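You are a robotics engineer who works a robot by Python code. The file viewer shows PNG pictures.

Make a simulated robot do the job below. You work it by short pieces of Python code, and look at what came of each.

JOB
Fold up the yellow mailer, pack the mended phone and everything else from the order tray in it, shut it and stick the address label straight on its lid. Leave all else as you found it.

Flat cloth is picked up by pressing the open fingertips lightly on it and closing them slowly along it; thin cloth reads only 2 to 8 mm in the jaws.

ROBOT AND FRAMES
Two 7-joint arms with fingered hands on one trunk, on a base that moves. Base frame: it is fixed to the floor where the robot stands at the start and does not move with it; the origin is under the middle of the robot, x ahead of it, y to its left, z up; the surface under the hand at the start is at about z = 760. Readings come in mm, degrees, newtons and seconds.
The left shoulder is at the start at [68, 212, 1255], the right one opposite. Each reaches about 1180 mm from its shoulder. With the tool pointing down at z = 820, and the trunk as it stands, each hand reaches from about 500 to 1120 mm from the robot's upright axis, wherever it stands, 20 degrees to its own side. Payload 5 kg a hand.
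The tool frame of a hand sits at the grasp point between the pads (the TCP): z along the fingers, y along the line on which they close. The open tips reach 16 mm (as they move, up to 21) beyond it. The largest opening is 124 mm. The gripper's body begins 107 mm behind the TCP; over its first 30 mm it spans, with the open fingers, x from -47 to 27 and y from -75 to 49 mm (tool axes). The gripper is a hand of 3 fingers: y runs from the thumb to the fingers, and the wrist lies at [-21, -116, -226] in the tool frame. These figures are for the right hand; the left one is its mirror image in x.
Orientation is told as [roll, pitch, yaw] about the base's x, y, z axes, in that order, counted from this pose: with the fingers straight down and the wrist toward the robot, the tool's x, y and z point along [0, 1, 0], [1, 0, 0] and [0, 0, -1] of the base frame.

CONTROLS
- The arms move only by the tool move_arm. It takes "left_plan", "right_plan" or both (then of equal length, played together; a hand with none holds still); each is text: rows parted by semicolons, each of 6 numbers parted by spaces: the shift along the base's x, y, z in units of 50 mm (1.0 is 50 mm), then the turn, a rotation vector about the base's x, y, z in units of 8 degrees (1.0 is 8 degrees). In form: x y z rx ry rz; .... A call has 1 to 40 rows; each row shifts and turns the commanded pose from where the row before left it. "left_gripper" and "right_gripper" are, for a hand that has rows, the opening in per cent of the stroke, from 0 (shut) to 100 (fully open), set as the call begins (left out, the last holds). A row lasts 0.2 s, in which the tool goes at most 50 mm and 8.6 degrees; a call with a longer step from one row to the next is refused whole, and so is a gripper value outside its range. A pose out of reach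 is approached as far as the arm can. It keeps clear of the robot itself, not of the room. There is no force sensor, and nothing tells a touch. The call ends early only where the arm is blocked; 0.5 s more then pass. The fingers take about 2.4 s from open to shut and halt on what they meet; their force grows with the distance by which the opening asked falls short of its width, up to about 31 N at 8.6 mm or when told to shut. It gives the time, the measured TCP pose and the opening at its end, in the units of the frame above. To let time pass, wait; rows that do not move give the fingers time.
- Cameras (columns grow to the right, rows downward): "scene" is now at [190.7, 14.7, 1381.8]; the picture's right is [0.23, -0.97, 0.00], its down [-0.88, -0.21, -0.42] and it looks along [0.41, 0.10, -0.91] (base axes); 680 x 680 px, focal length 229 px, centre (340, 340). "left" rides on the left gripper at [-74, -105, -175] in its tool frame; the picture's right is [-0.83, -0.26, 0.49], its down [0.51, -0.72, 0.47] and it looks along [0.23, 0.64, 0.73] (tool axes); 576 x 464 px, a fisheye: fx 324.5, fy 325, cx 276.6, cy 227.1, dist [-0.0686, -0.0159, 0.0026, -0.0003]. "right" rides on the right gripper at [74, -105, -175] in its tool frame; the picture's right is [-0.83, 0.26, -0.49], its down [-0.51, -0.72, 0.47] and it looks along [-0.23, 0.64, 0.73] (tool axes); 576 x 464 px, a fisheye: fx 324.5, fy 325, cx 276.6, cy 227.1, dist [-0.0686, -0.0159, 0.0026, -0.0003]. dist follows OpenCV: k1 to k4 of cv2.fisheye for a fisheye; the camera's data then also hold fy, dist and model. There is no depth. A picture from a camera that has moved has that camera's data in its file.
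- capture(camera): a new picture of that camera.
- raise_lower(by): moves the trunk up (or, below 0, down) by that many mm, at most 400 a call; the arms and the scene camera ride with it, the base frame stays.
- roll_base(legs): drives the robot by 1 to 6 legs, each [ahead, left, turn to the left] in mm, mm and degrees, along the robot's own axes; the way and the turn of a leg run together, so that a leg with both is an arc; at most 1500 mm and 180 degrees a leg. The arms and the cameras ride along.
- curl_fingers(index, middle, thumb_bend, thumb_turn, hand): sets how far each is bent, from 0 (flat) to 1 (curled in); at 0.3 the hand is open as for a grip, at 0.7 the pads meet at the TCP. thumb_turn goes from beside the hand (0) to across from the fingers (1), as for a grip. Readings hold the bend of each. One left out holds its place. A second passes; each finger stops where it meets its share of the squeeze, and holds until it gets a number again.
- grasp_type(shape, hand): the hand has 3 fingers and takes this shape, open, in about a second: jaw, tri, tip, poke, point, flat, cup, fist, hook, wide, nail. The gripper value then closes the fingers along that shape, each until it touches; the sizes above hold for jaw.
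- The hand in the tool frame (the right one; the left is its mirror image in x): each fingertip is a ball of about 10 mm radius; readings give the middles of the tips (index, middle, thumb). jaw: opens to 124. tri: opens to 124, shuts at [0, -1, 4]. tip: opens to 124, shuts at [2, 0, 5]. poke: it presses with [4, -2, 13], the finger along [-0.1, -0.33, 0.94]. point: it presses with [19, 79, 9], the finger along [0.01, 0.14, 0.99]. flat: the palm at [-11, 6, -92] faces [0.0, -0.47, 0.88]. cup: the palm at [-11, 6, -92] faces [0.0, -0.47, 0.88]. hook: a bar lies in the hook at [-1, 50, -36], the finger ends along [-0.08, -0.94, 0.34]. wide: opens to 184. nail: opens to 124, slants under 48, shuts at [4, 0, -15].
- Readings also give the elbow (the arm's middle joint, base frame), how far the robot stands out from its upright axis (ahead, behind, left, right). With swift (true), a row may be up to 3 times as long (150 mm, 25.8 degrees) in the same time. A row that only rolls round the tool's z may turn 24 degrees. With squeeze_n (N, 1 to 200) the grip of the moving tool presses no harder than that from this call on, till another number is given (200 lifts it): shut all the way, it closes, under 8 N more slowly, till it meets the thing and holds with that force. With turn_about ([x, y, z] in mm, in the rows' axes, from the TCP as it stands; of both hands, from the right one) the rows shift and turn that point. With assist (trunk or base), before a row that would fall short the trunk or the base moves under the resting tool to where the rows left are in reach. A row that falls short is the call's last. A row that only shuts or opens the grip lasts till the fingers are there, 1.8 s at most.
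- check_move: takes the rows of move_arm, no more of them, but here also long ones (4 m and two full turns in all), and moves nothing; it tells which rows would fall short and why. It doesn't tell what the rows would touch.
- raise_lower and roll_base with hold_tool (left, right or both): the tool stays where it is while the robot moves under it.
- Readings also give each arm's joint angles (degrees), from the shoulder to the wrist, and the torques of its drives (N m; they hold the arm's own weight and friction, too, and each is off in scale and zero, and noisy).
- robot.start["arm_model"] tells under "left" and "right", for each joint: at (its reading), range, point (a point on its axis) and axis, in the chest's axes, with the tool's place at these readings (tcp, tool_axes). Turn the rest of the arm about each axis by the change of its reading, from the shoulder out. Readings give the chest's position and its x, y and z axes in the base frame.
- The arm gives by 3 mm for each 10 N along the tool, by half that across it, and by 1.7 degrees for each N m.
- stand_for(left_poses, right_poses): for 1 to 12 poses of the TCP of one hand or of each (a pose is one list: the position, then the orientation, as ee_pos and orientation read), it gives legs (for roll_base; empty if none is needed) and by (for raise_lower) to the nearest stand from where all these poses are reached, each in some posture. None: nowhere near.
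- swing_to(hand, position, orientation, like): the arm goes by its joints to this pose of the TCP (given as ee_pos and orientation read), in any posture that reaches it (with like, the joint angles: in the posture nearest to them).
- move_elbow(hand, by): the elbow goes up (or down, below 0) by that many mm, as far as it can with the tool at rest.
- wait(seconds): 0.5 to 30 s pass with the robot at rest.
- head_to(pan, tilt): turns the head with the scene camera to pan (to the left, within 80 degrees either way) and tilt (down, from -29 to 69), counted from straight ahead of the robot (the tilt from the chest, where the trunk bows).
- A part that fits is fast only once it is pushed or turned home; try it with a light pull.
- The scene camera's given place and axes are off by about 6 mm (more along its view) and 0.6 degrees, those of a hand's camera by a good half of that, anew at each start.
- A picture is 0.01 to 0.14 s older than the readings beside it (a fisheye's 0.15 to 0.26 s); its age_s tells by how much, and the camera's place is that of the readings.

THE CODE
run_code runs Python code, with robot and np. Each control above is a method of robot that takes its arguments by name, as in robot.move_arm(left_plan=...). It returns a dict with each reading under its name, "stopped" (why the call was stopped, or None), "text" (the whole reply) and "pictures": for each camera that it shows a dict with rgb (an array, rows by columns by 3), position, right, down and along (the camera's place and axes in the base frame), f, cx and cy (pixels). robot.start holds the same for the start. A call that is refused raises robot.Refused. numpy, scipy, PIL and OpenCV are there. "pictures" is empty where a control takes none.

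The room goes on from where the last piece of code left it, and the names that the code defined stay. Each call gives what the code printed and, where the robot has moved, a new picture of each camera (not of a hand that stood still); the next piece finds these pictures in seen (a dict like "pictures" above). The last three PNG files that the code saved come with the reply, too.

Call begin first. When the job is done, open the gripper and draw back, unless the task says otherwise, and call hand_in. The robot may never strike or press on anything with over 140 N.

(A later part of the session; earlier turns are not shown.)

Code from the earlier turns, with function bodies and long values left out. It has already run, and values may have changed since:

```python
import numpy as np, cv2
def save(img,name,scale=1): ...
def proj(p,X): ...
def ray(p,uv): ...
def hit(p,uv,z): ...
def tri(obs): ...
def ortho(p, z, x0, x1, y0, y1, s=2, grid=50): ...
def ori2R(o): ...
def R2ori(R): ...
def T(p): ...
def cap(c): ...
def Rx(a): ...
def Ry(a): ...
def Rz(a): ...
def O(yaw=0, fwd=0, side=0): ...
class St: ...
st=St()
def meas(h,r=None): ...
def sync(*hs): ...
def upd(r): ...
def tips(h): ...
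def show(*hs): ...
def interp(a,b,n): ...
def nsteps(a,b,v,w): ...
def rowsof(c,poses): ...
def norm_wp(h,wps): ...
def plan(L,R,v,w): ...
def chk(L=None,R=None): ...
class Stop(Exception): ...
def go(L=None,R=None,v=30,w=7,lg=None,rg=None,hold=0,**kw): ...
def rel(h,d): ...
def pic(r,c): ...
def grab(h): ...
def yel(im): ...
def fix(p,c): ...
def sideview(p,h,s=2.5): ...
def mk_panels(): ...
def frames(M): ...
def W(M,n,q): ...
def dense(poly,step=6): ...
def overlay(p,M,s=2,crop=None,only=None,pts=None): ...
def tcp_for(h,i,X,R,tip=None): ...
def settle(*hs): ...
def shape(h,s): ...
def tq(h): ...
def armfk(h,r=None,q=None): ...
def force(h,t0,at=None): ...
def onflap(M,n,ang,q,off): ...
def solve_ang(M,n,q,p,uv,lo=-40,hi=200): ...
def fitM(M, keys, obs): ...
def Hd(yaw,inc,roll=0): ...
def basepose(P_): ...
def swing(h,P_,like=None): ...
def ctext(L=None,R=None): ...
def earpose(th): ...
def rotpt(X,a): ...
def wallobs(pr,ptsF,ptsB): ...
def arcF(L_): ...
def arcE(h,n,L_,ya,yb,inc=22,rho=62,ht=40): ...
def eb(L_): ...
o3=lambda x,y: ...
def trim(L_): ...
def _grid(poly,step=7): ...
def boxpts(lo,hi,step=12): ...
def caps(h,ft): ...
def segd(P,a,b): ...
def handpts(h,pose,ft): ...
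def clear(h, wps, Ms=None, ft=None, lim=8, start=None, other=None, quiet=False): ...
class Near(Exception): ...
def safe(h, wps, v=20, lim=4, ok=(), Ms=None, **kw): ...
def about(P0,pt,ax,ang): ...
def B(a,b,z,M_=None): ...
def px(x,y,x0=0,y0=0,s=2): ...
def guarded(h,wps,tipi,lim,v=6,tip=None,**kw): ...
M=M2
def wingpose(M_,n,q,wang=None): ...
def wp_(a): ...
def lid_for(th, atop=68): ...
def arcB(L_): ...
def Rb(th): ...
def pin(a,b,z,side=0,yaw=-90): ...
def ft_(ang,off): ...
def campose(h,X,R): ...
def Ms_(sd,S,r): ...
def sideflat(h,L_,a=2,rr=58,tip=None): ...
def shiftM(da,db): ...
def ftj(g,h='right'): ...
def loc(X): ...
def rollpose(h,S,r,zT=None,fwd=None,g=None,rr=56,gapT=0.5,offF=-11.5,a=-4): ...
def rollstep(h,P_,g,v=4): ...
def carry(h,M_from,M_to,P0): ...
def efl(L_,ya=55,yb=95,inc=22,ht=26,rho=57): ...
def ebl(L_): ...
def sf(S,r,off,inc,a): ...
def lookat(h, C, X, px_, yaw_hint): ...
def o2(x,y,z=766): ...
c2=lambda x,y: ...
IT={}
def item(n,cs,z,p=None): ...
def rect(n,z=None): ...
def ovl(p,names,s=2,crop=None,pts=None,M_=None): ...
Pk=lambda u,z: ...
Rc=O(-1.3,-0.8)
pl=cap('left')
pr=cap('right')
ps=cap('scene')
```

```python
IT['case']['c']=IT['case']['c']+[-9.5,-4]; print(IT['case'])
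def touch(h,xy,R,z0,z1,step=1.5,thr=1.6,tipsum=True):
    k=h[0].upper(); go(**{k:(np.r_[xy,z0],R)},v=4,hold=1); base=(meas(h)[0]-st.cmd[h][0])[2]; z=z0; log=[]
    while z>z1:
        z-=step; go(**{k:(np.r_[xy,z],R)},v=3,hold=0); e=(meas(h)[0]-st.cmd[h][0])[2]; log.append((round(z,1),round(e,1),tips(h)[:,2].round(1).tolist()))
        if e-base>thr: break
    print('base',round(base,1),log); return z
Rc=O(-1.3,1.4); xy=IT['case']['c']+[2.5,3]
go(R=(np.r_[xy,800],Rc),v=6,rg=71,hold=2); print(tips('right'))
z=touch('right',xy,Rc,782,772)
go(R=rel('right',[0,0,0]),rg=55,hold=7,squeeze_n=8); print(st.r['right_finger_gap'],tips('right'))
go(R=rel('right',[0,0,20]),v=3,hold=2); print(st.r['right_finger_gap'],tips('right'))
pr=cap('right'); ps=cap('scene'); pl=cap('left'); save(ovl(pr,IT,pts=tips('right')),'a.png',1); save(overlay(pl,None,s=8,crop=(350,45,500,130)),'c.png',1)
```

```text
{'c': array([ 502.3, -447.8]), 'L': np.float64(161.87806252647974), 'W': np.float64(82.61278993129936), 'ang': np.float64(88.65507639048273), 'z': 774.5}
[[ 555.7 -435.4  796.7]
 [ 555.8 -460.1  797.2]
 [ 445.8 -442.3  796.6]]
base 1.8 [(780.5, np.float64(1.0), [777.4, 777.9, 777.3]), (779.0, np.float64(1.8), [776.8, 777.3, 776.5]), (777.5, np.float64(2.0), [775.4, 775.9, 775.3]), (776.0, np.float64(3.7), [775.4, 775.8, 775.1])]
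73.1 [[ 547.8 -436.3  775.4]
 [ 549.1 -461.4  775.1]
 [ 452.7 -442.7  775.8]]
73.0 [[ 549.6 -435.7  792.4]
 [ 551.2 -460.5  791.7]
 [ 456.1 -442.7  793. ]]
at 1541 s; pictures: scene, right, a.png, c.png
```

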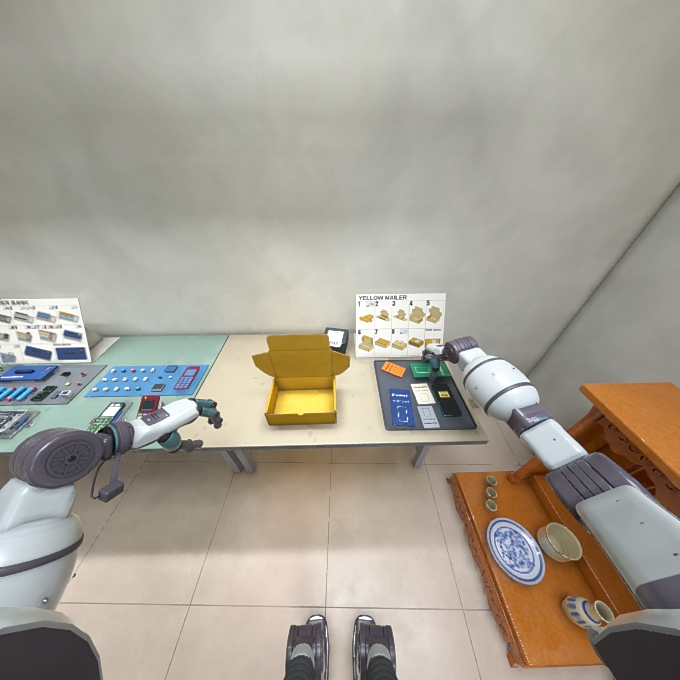

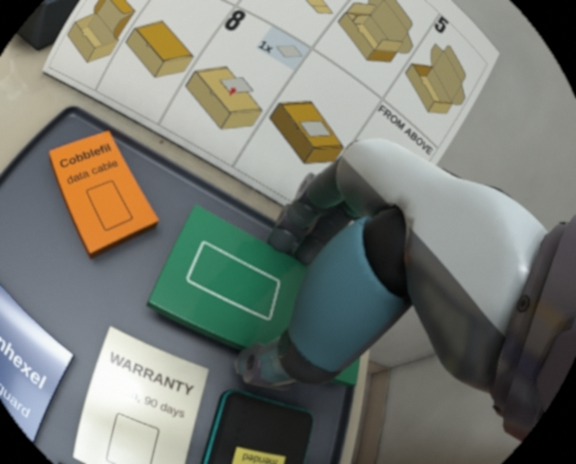

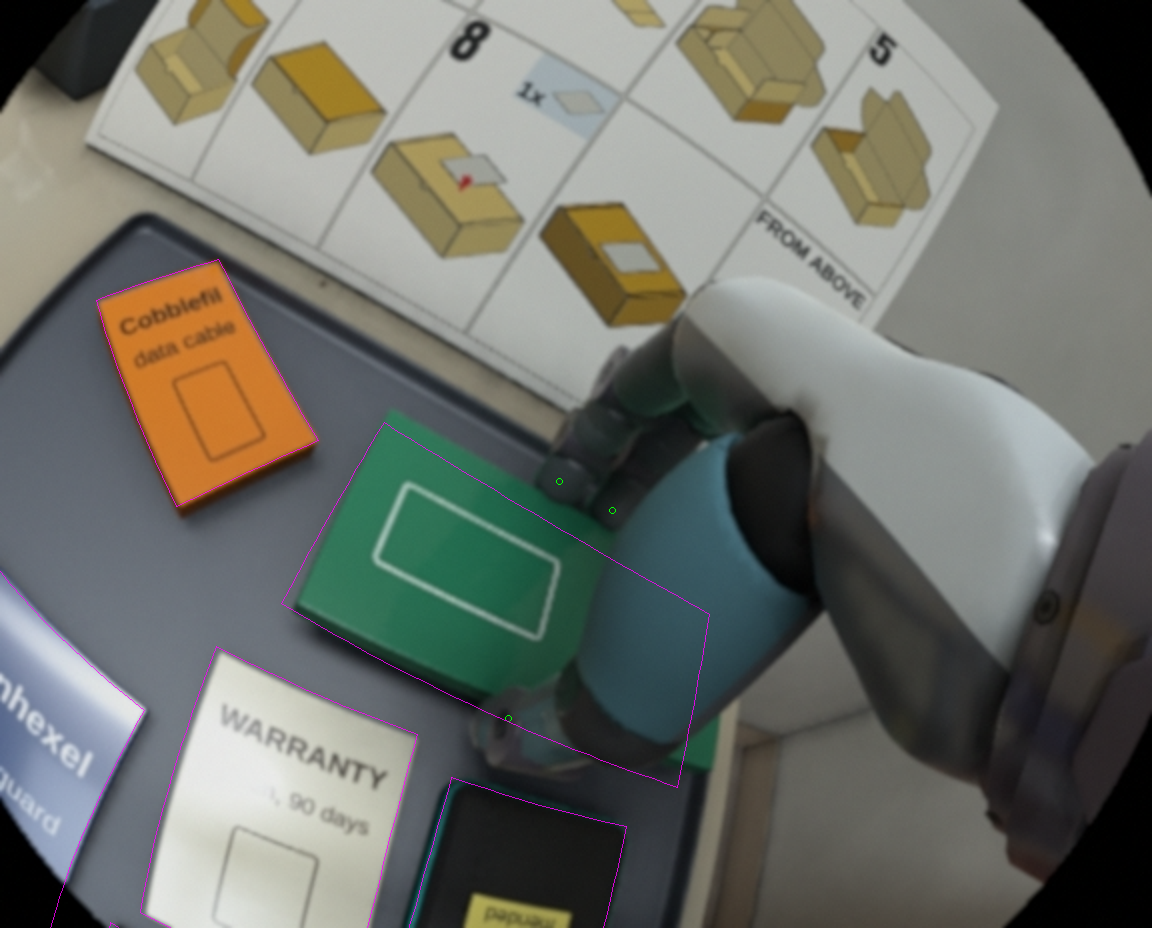

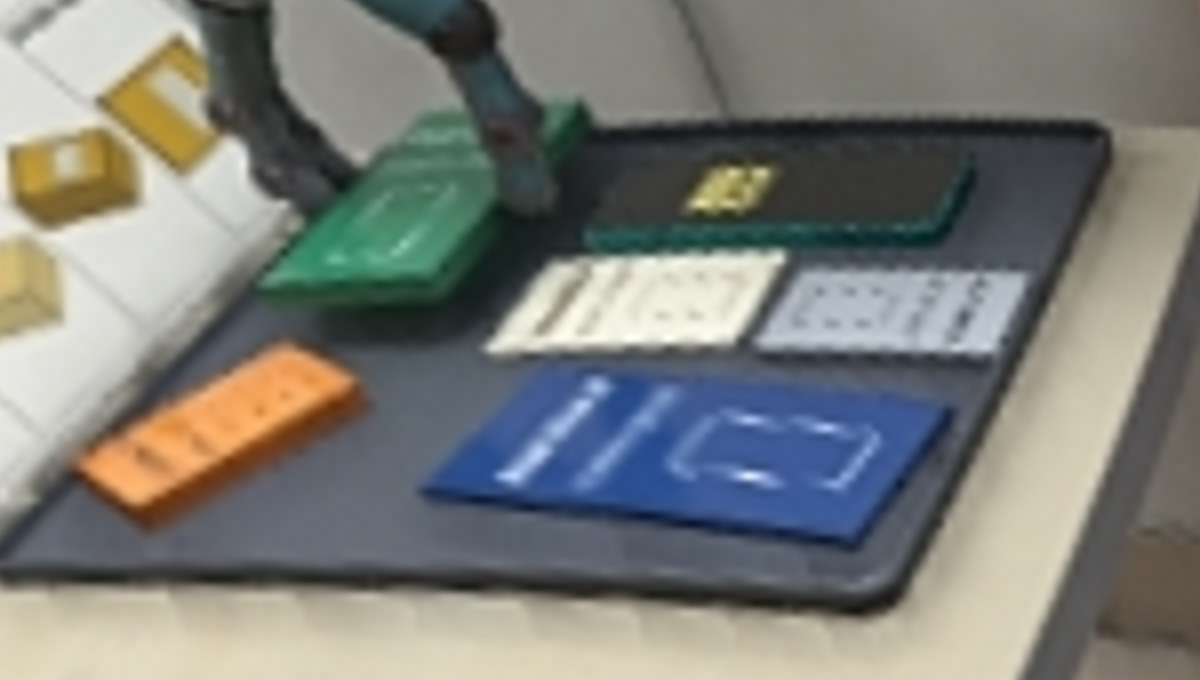

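```python
Rbx=O(0,1.4)
for a in(-6,-3,0,3): print(a,end=' '); clear('right',[(B(a,3,779),Rbx)],[M],lim=12)
safe('left',[((120,400,980),O(-45,15))],v=25,lim=10)
w=[((500,-440,825),Rc),((335,-250,830),Rbx),((331,-160,878),Rbx),(B(-3,3,878),Rbx)]
clear('right',w,lim=15)
safe('right',w,v=14,lim=3); print(st.r['right_finger_gap'])
pr=cap('right'); ps=cap('scene'); pl=cap('left')
save(overlay(pr,M,s=2),'a.png',1); save(overlay(pl,M,s=2),'c.png',1); save(overlay(ps,M,s=5,crop=(230,320,380,450)),'b.png',1)
```

```text
-6 right near: {'base/tip0': (2, 0), 'table/tip0': (5, 0), 'B/f1': (8, 0), 'lid/f1': (12, 0), 'base/tip1': (2, 0), 'table/tip1': (5, 0), 'F/th': (3, 0), 'base/tip2': (3, 0), 'table/tip2': (5, 0)}
-3 right near: {'base/tip0': (3, 0), 'table/tip0': (5, 0), 'B/f1': (5, 0), 'lid/f1': (9, 0), 'base/tip1': (2, 0), 'table/tip1': (5, 0), 'F/th': (6, 0), 'base/tip2': (2, 0), 'table/tip2': (5, 0)}
0 right near: {'B/f0': (11, 0), 'base/tip0': (3, 0), 'table/tip0': (5, 0), 'B/f1': (2, 0), 'lid/f1': (7, 0), 'base/tip1': (2, 0), 'B/tip1': (11, 0), 'table/tip1': (5, 0), 'F/th': (9, 0), 'base/tip2': (3, 0), 'table/tip2': (5, 0)}
3 right near: {'B/f0': (8, 0), 'lid/f0': (12, 0), 'base/tip0': (2, 0), 'table/tip0': (5, 0), 'B/f1': (-1, 0), 'lid/f1': (4, 0), 'base/tip1': (2, 0), 'B/tip1': (8, 0), 'table/tip1': (5, 0), 'F/th': (12, 0), 'base/tip2': (2, 0), 'table/tip2': (5, 0)}
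right near: {'wR/f0': (4, 3), 'wR/tip0': (13, 3), 'wR/f1': (-4, 3), 'wR/tip1': (7, 3), 'lid/f0': (14, 3), 'lid/f1': (5, 3)}
Traceback (most recent call last):
  File "code153", line 6, in <module>
    safe('right',w,v=14,lim=3); print(st.r['right_finger_gap'])
    ~~~~^^^^^^^^^^^^^^^^^^^^^^
Near: {('wR', 'f1'): (-4, 3)}
at 1543 s; pictures: scene, left
```

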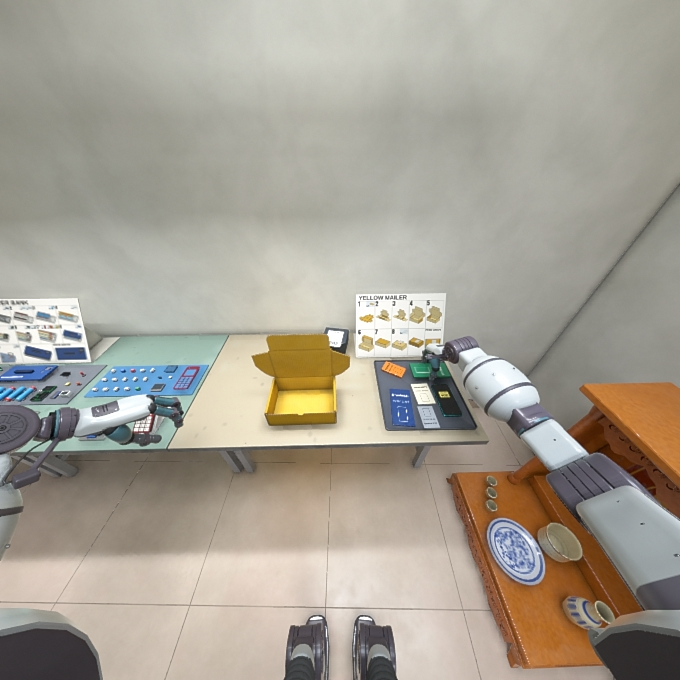

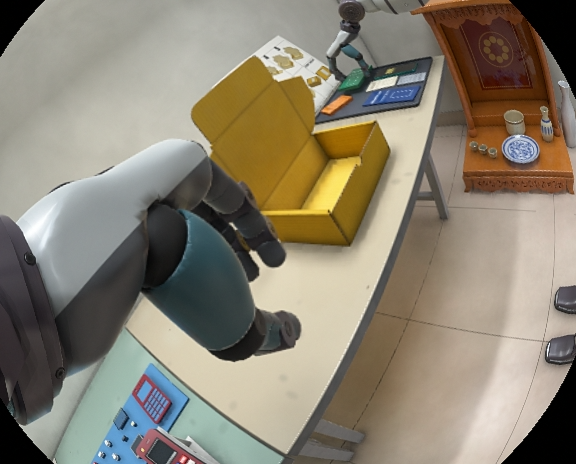

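```python
w=[((500,-440,825),Rc),((320,-250,830),Rbx),((312,-160,878),Rbx),(B(-22,0,878),Rbx),(B(-4,3,875),Rbx)]
safe('right',w,v=14,lim=3); print(st.r['right_finger_gap']); show('right')
pr=cap('right'); ps=cap('scene'); pl=cap('left')
save(overlay(pr,M,s=2),'a.png',1); save(overlay(pl,M,s=4,crop=(190,40,430,260)),'c.png',1); save(overlay(ps,M,s=5,crop=(230,320,380,450)),'b.png',1)
```

```text
73.6
right pos [330.9  94.4 877.6] err [-0.1  1.4  2.6] rerr [-0.2  0.4  0.4] gap 73.6 tips [[375.9, 102.0, 873.5], [378.1, 78.2, 873.1], [281.3, 93.5, 873.8]] q [38.7, 3.8, -50.7, 95.1, -3.2, -87.4, 50.5] elb [ -44.1 -268.2  973.1]
at 1554 s; pictures: scene, right, a.png, c.png, b.png
```

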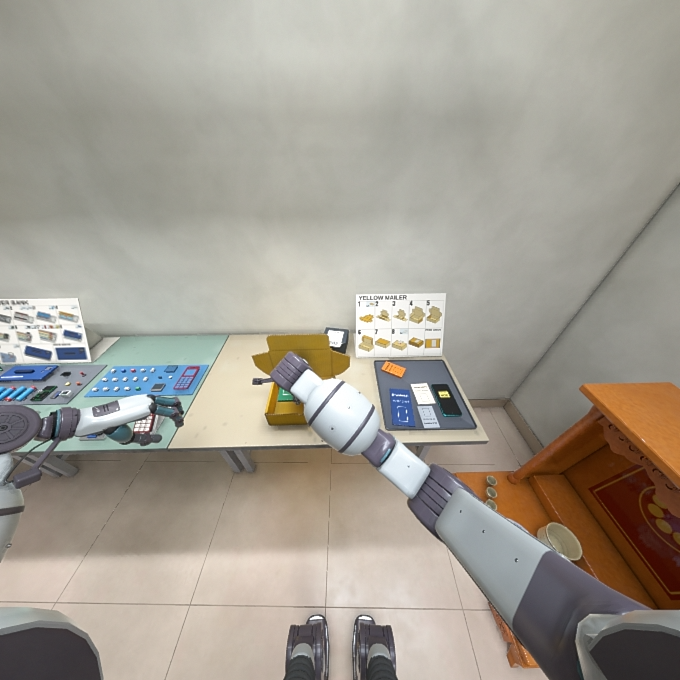

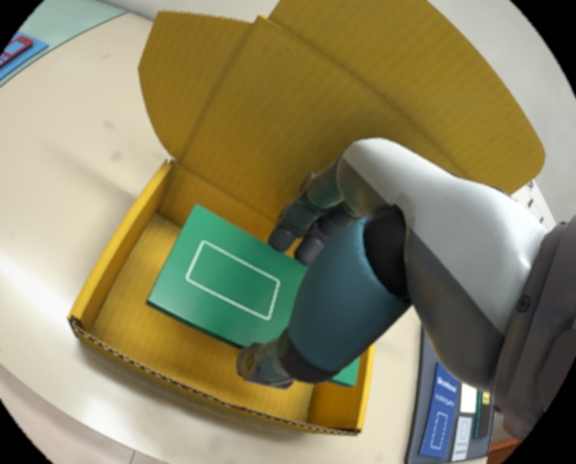

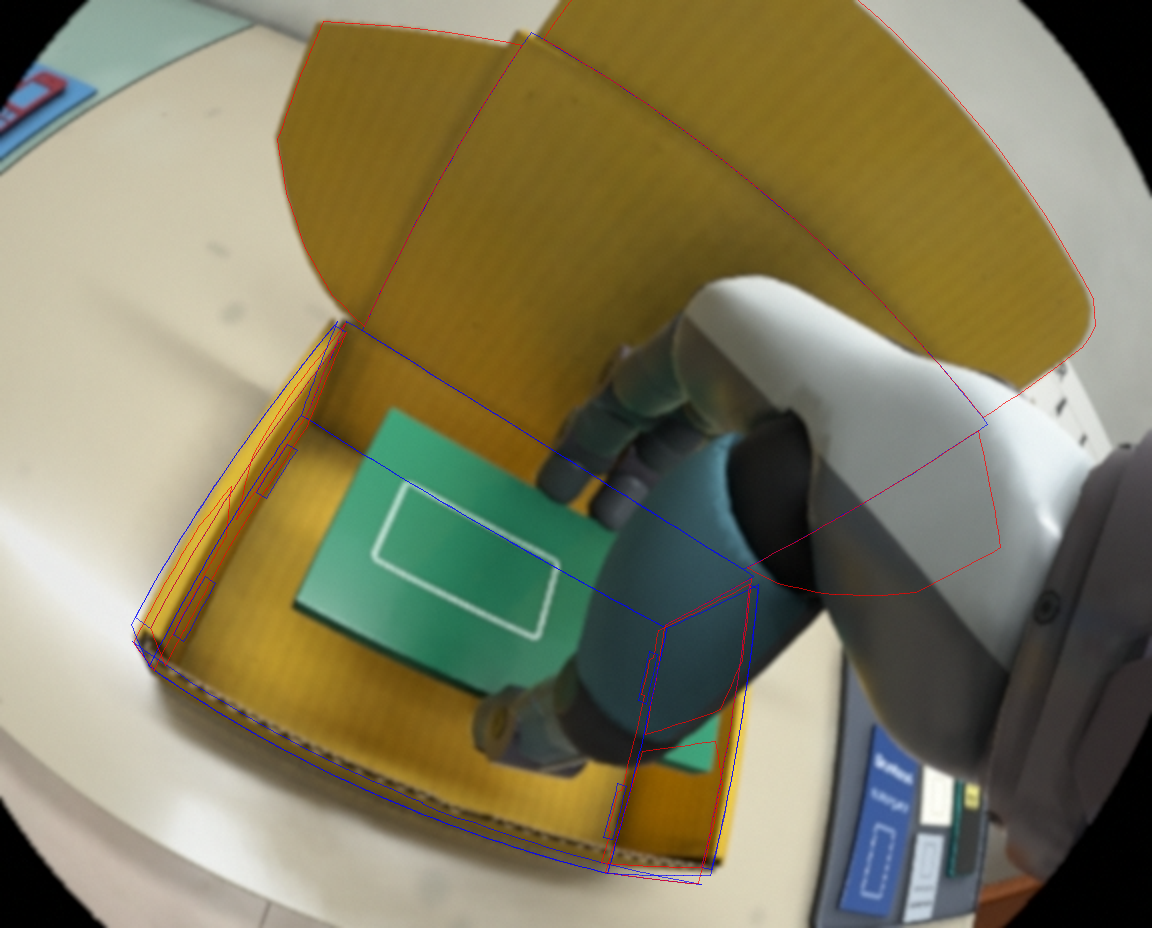

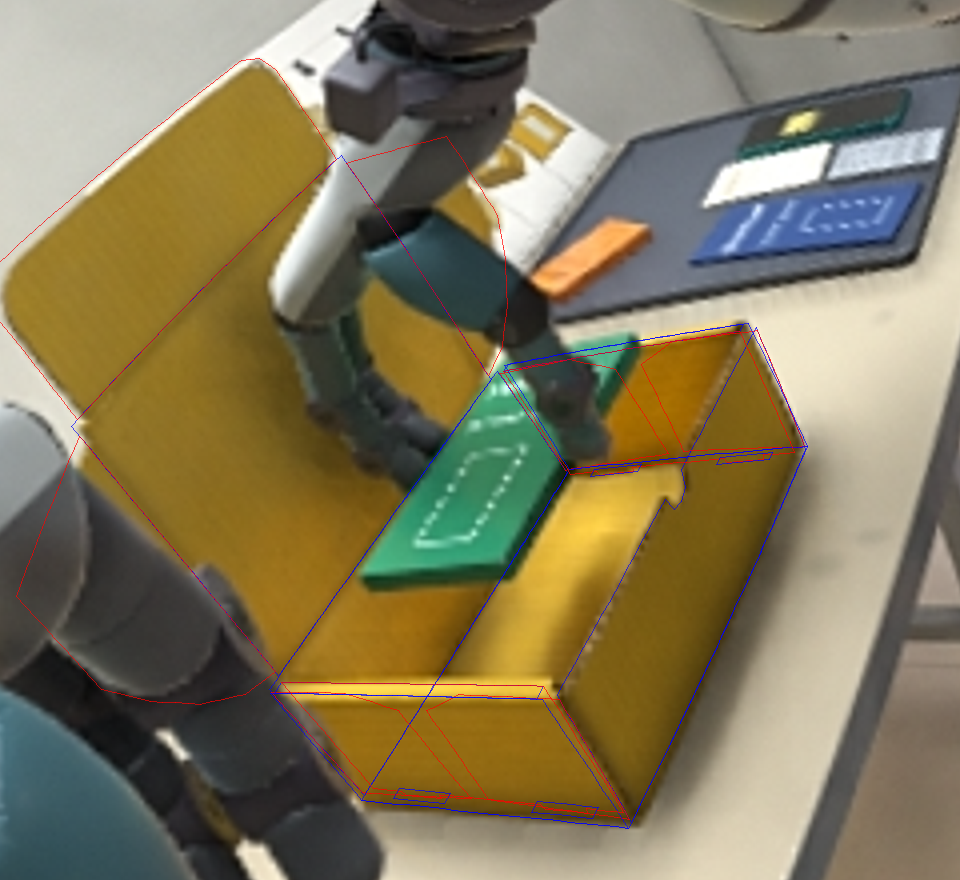

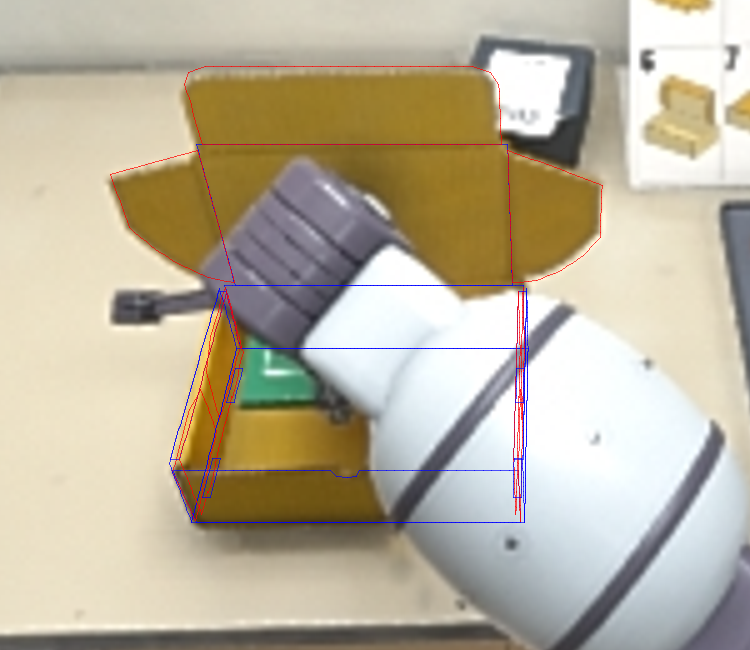

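```python
shiftM(1,-1)
xy=B(-3,2,0)[:2]
go(R=(np.r_[xy,800],Rbx),v=8,hold=1); print(meas('right')[0]-st.cmd['right'][0],st.r['right_finger_gap'])
z=touch('right',xy,Rbx,782,773)
go(R=rel('right',[0,0,1]),rg=66,hold=4); print(st.r['right_finger_gap'])
go(R=rel('right',[0,0,20]),v=4); go(R=(B(-8,2,880),Rbx),v=10,hold=1)
pr=cap('right'); pl=cap('left'); save(overlay(pr,M,s=2),'a.png',1); save(overlay(pl,M,s=4,crop=(190,40,430,260)),'c.png',1)
```

```text
[-0.9  3.4  1.2] 73.6
base 2.1 [(780.5, np.float64(2.5), [778.4, 778.6, 779.1]), (779.0, np.float64(2.2), [776.6, 776.8, 777.3]), (777.5, np.float64(2.1), [775.0, 775.2, 775.7]), (776.0, np.float64(3.3), [774.7, 774.9, 775.4]), (774.5, np.float64(4.6), [774.4, 774.6, 775.3])]
82.7
at 1565 s; pictures: scene, right, a.png, c.png
```

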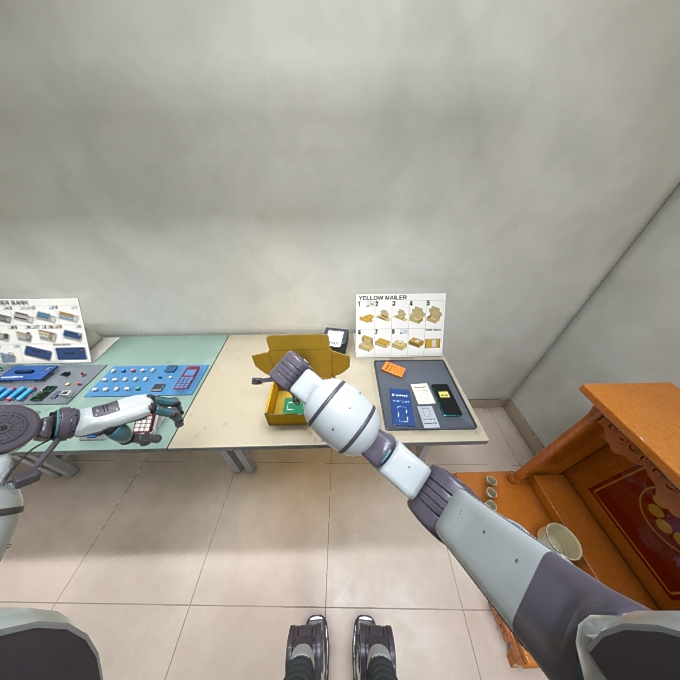

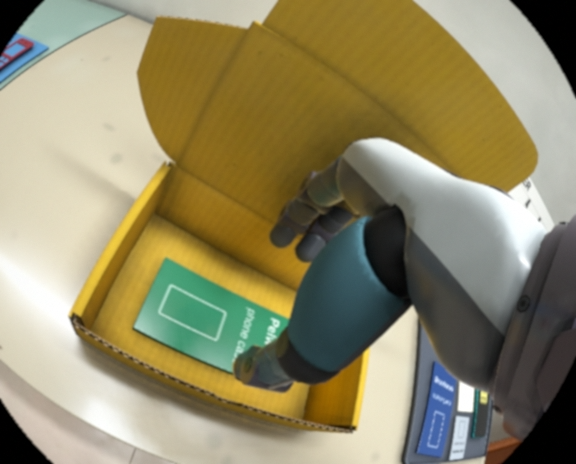

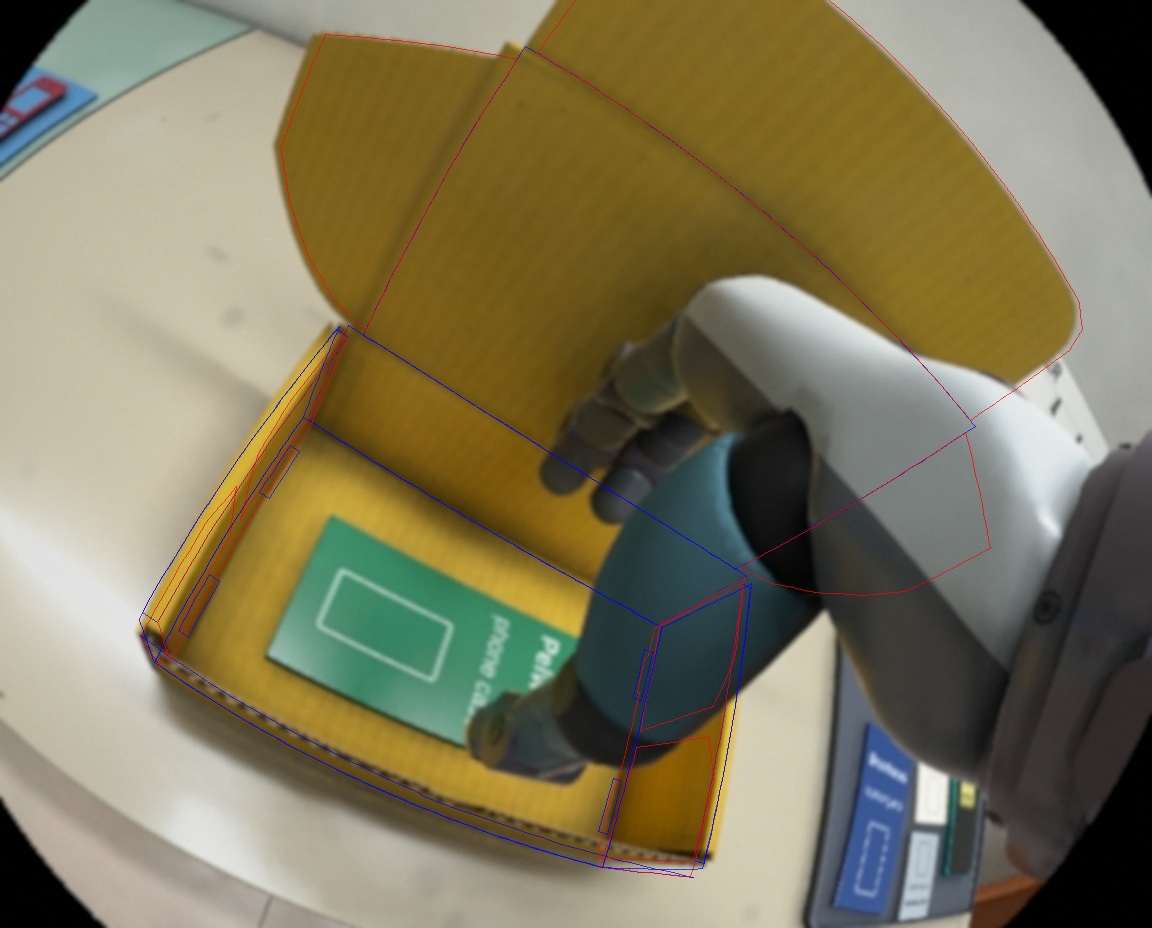

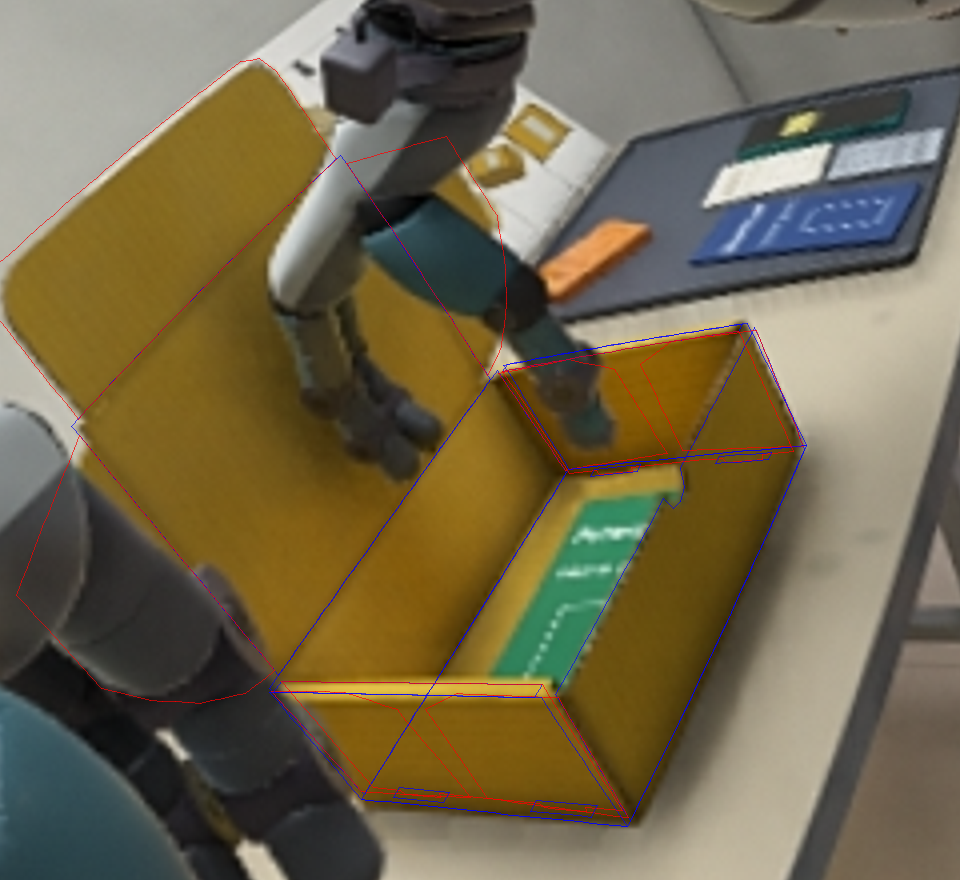

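```python
del IT['case']
Rp=O(2,-3)
safe('right',[(B(-25,-40,885),Rbx),((300,-200,885),Rbx),((262,-474,840),Rp)],v=20,lim=3)
go(R=rel('right',[0,0,0]),rg=4,hold=9); ft=np.array(st.r['right_fingertips']); print(ft)
I=IT['phone']; dirp=np.array([np.cos(np.radians(I['ang'])),np.sin(np.radians(I['ang'])),0]); c0=np.r_[I['c'],0]
fm=(ft[0]+ft[1])/2
Pk=lambda s,z: (c0+dirp*s+[0,0,z]-Rp@fm,Rp)
s0=-I['L']/2-10
go(R=[Pk(s0-6,800),Pk(s0-6,775.5)],v=6,hold=1); print(tips('right'),meas('right')[0]-st.cmd['right'][0])
pr0=cap('right'); save(ovl(pr0,IT,pts=tips('right')),'b.png',1)
ok=guarded('right',[Pk(s0+x,775.5) for x in(10,40,75,108)],1,9,v=5,tip=ft[1])
go(R=[Pk(s0+103,777),Pk(s0+103,830)],v=8,hold=1)
I['c']=I['c']+dirp[:2]*108
pr=cap('right'); save(ovl(pr,IT,pts=tips('right')),'a.png',1)
```

```text
[[  7.3  11.7   4.7]
 [-14.3  12.6   5.5]
 [ -0.7 -12.5   3.1]]
[[ 268.9 -467.5  779.2]
 [ 270.5 -489.   778.5]
 [ 244.4 -474.6  782.2]] [-2.1  1.9  3.4]
[-4.3  2.   4.3] [-2.7  2.3  5. ] [-2.3  2.   3.7] [-1.9  0.4  3.9]
at 1587 s; pictures: scene, right, b.png, a.png
```

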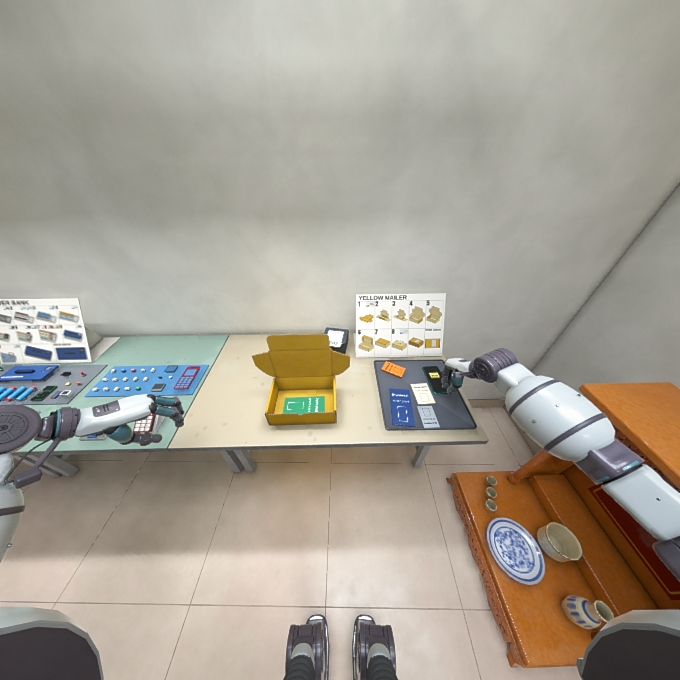

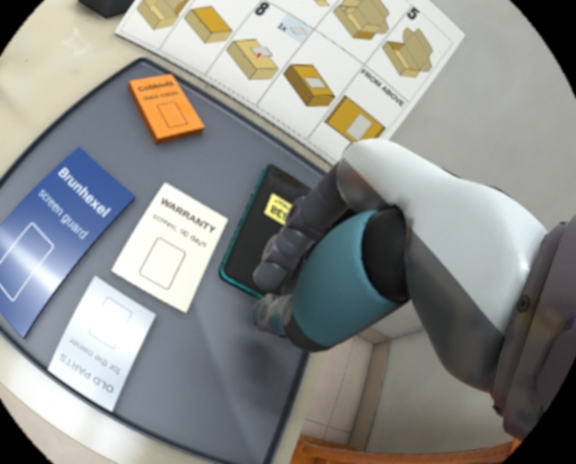

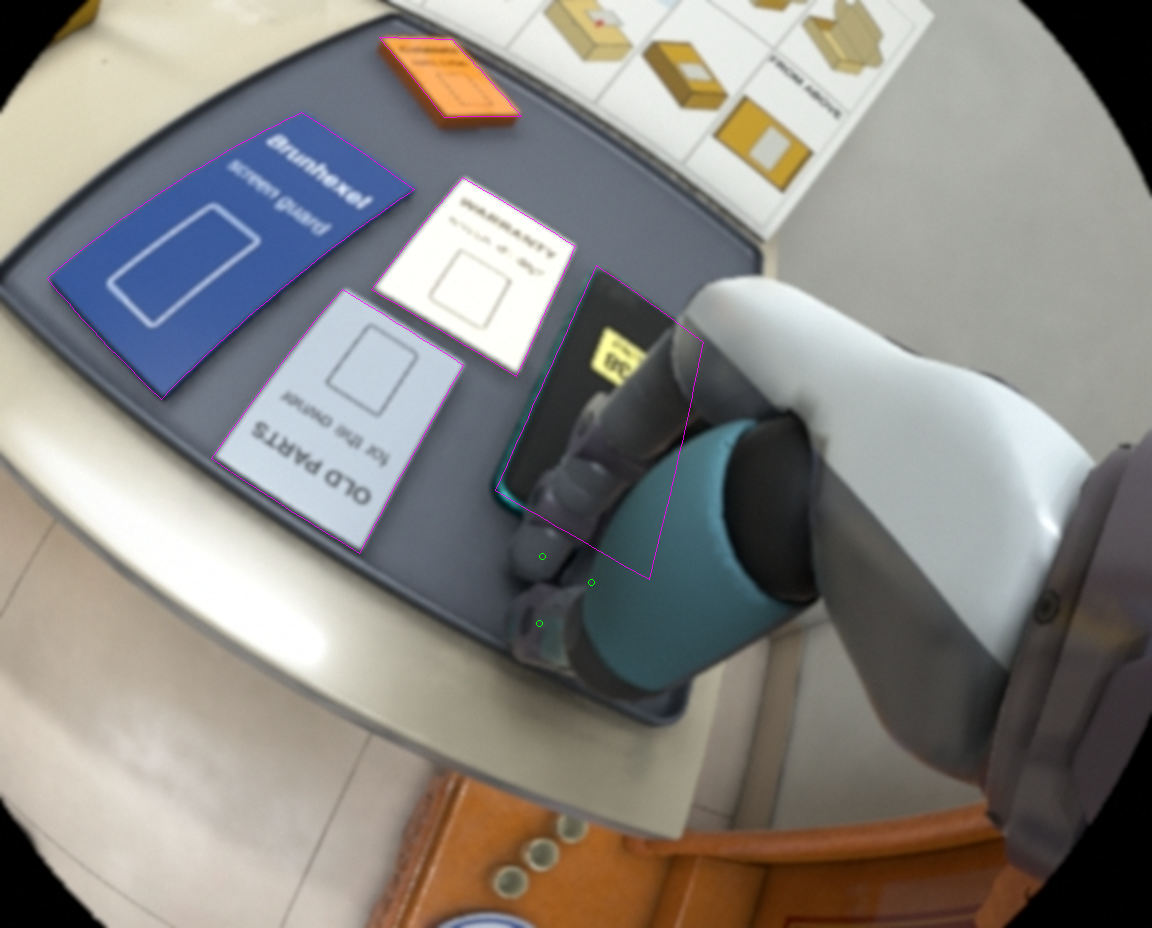

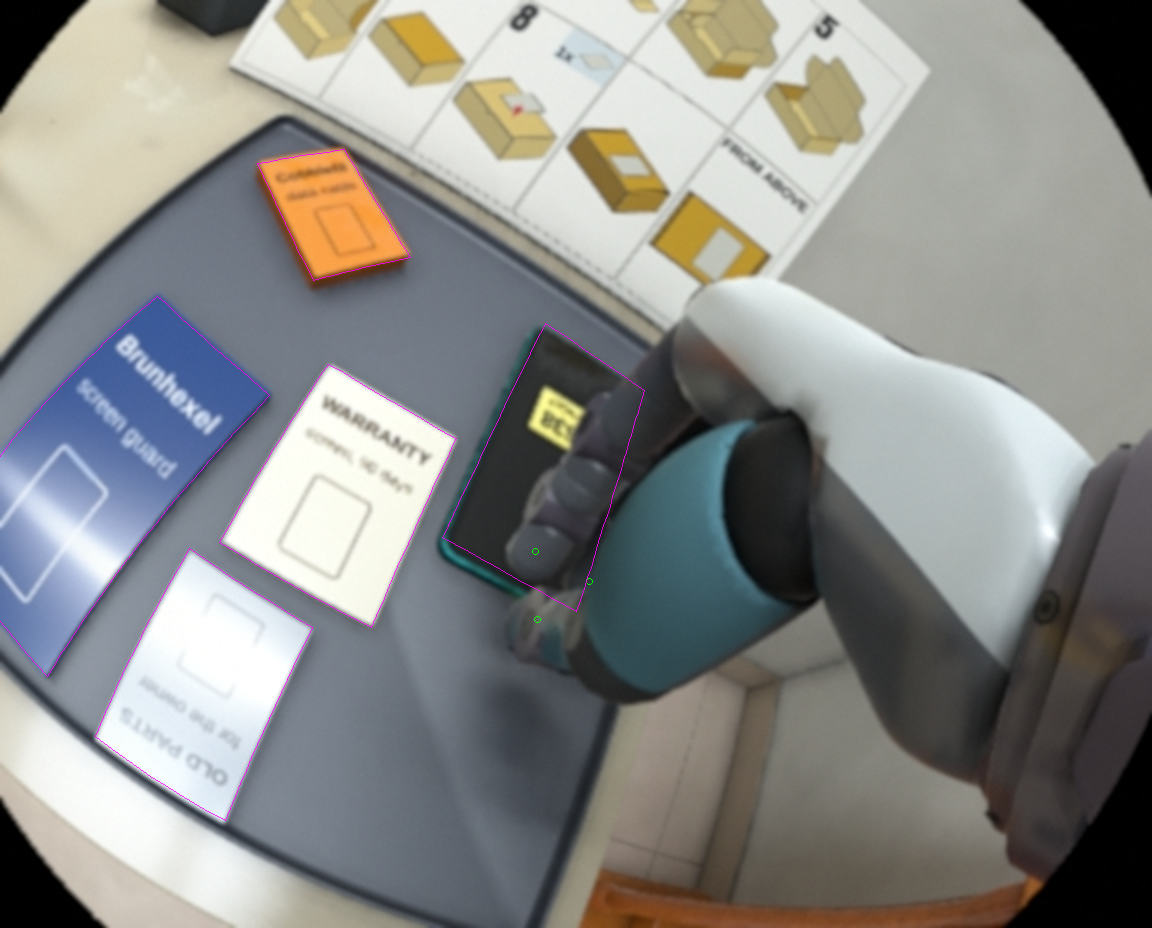

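```python
IT['phone']['c']=IT['phone']['c']+[-4.5,0]; I=IT['phone']
Rg=O(90+I['ang'],1.5)
w=[((420,-473,870),O(45,3)),(np.r_[I['c']+[-4,0],825],Rg)]
ctext(R=w+[(np.r_[I['c'],778],Rg)]); clear('right',w,lim=40,ft=ftj(65))
safe('right',w,v=15,lim=8); go(R=rel('right',[0,0,0]),rg=63,hold=8); show('right')
pr=cap('right'); ps=cap('scene'); save(ovl(pr,IT,pts=tips('right')),'a.png',1); save(ovl(ps,IT,s=5,crop=(360,330,500,450)),'b.png',1)
```

```text
right hand would fall short: row 7 (row 7: the arm is stretched; short by 27.0 mm and 0.0 degrees; the last pose is in reach with the trunk moved by -100.0 mm; with assist the robot looks for a place from which the rows are in reach)
right near: {'tray/tip2': (39, 1)}
right pos [ 459.9 -470.   827.2] err [-1.6  2.7  2.2] rerr [-0.1  0.1 -0.1] gap 75.4 tips [[448.8, -421.6, 823.1], [475.1, -420.9, 823.8], [462.4, -518.9, 822.9]] q [66.5, 28.1, -39.1, 23.4, 85.3, -88.8, -109.4] elb [  73.9 -471.5 1170.8]
at 1594 s; pictures: scene, right, a.png, b.png
```

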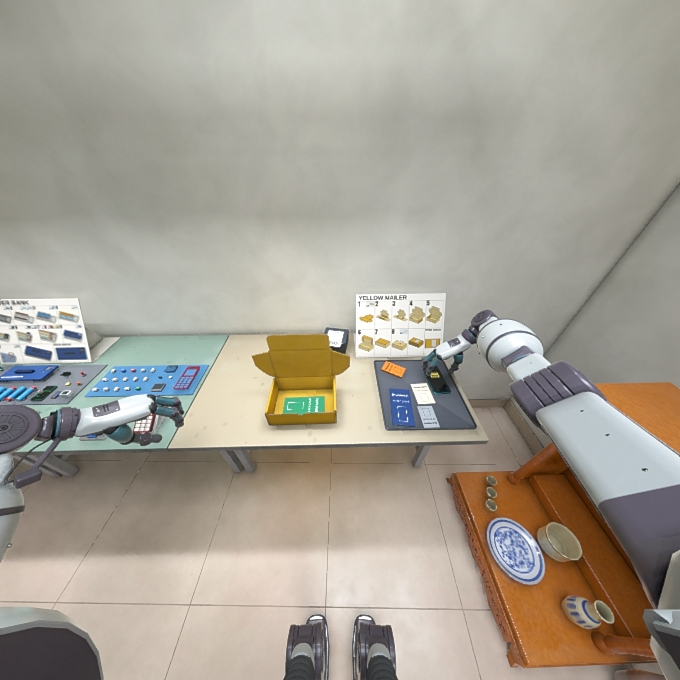

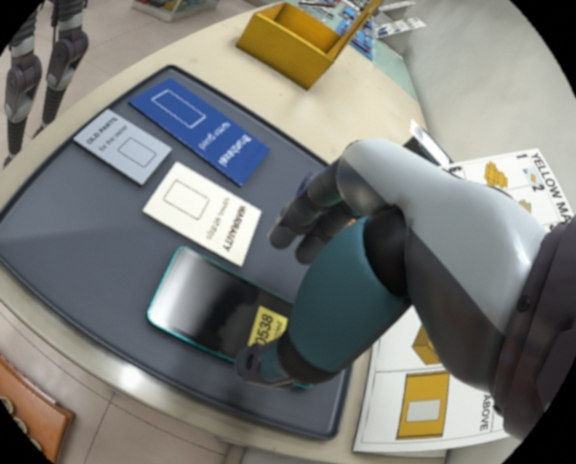

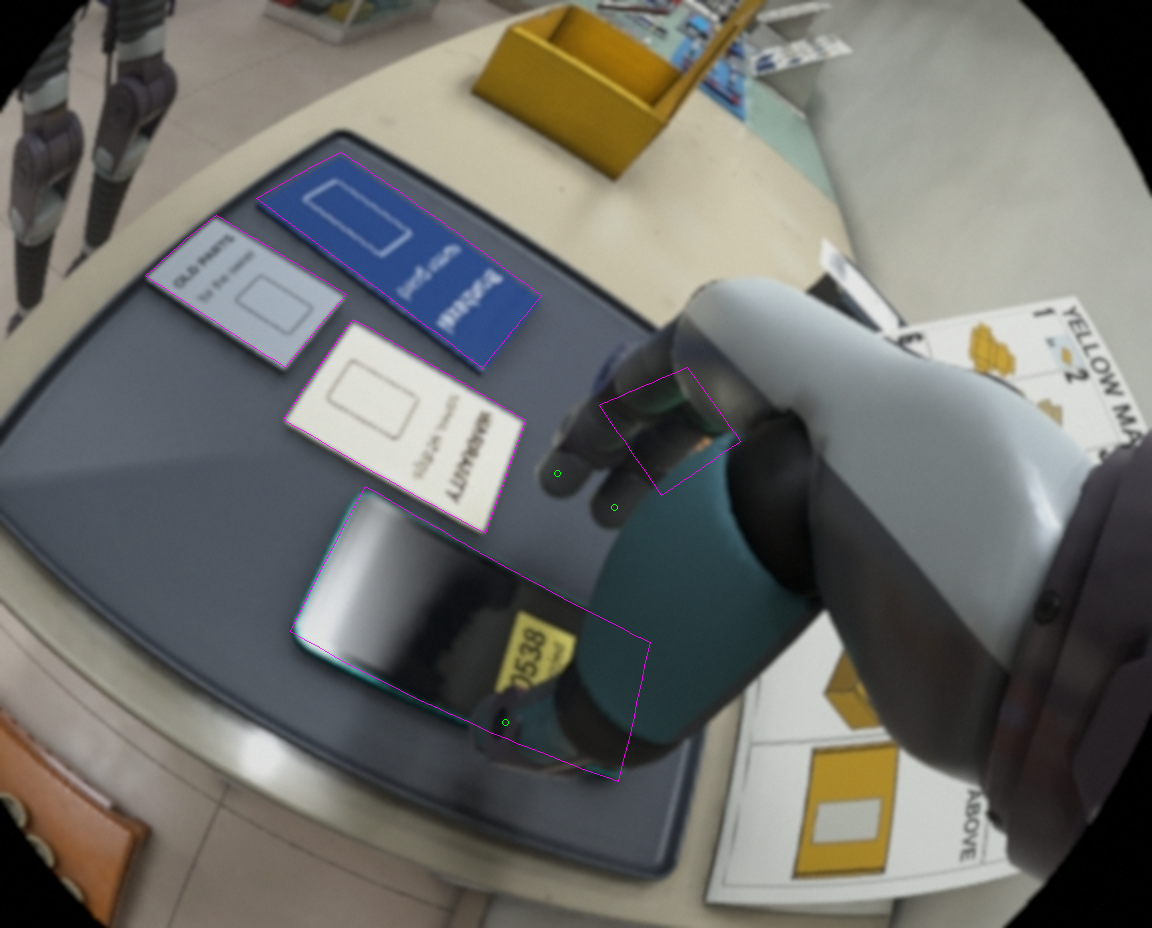

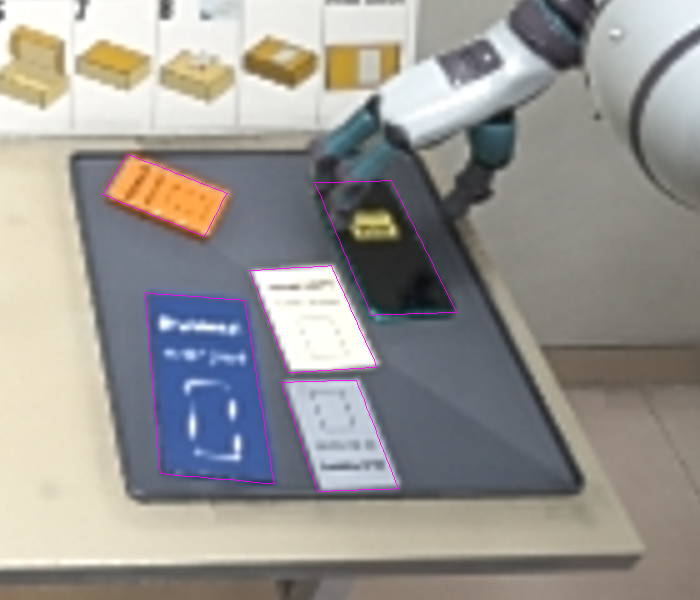

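```python
r=upd(robot.roll_base(legs=[[80,0,0]],hold_tool='right')); print(r['stopped'],r['robot x, y, heading']); settle(); show()
Rg=O(90+I['ang'],1.6); xy=np.array([468.,I['c'][1]-1])
go(R=(np.r_[xy,800],Rg),v=6,rg=66,hold=3); print(tips('right'),meas('right')[0]-st.cmd['right'][0])
z=touch('right',xy,Rg,782,772)
pr=cap('right'); save(ovl(pr,IT,pts=tips('right')),'a.png',1)
```

```text
None [-201.2, -129.0, 19.0]
left pos [198.1 402.3 979.9] err [0. 0. 0.] rerr [0. 0. 0.] gap 38.3 tips [[211.1, 375.8, 983.1], [229.1, 393.8, 984.0], [178.7, 421.1, 969.5]] q [-12.8, 39.4, 33.3, 118.0, 86.4, -75.2, -47.1] elb [-322.9  478.8 1030.3]
right pos [ 459.8 -469.7  827.1] err [0. 0. 0.] rerr [0. 0. 0.] gap 75.5 tips [[448.7, -421.2, 823.0], [475.0, -420.5, 823.7], [462.3, -518.5, 822.8]] q [50.5, 40.8, -36.1, 55.8, 90.7, -86.8, -95.1] elb [  46.8 -559.8 1118.8]
[[ 457.7 -423.8  796.7]
 [ 483.3 -423.1  796.9]
 [ 470.9 -525.1  796.9]] [1.3 0.4 1. ]
base 0.9 [(780.5, np.float64(1.6), [777.8, 778.0, 778.0]), (779.0, np.float64(1.2), [775.9, 776.1, 776.1]), (777.5, np.float64(2.3), [775.3, 775.5, 775.9]), (776.0, np.float64(4.1), [775.3, 775.5, 775.7])]
at 1602 s; pictures: scene, right, left, a.png
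```

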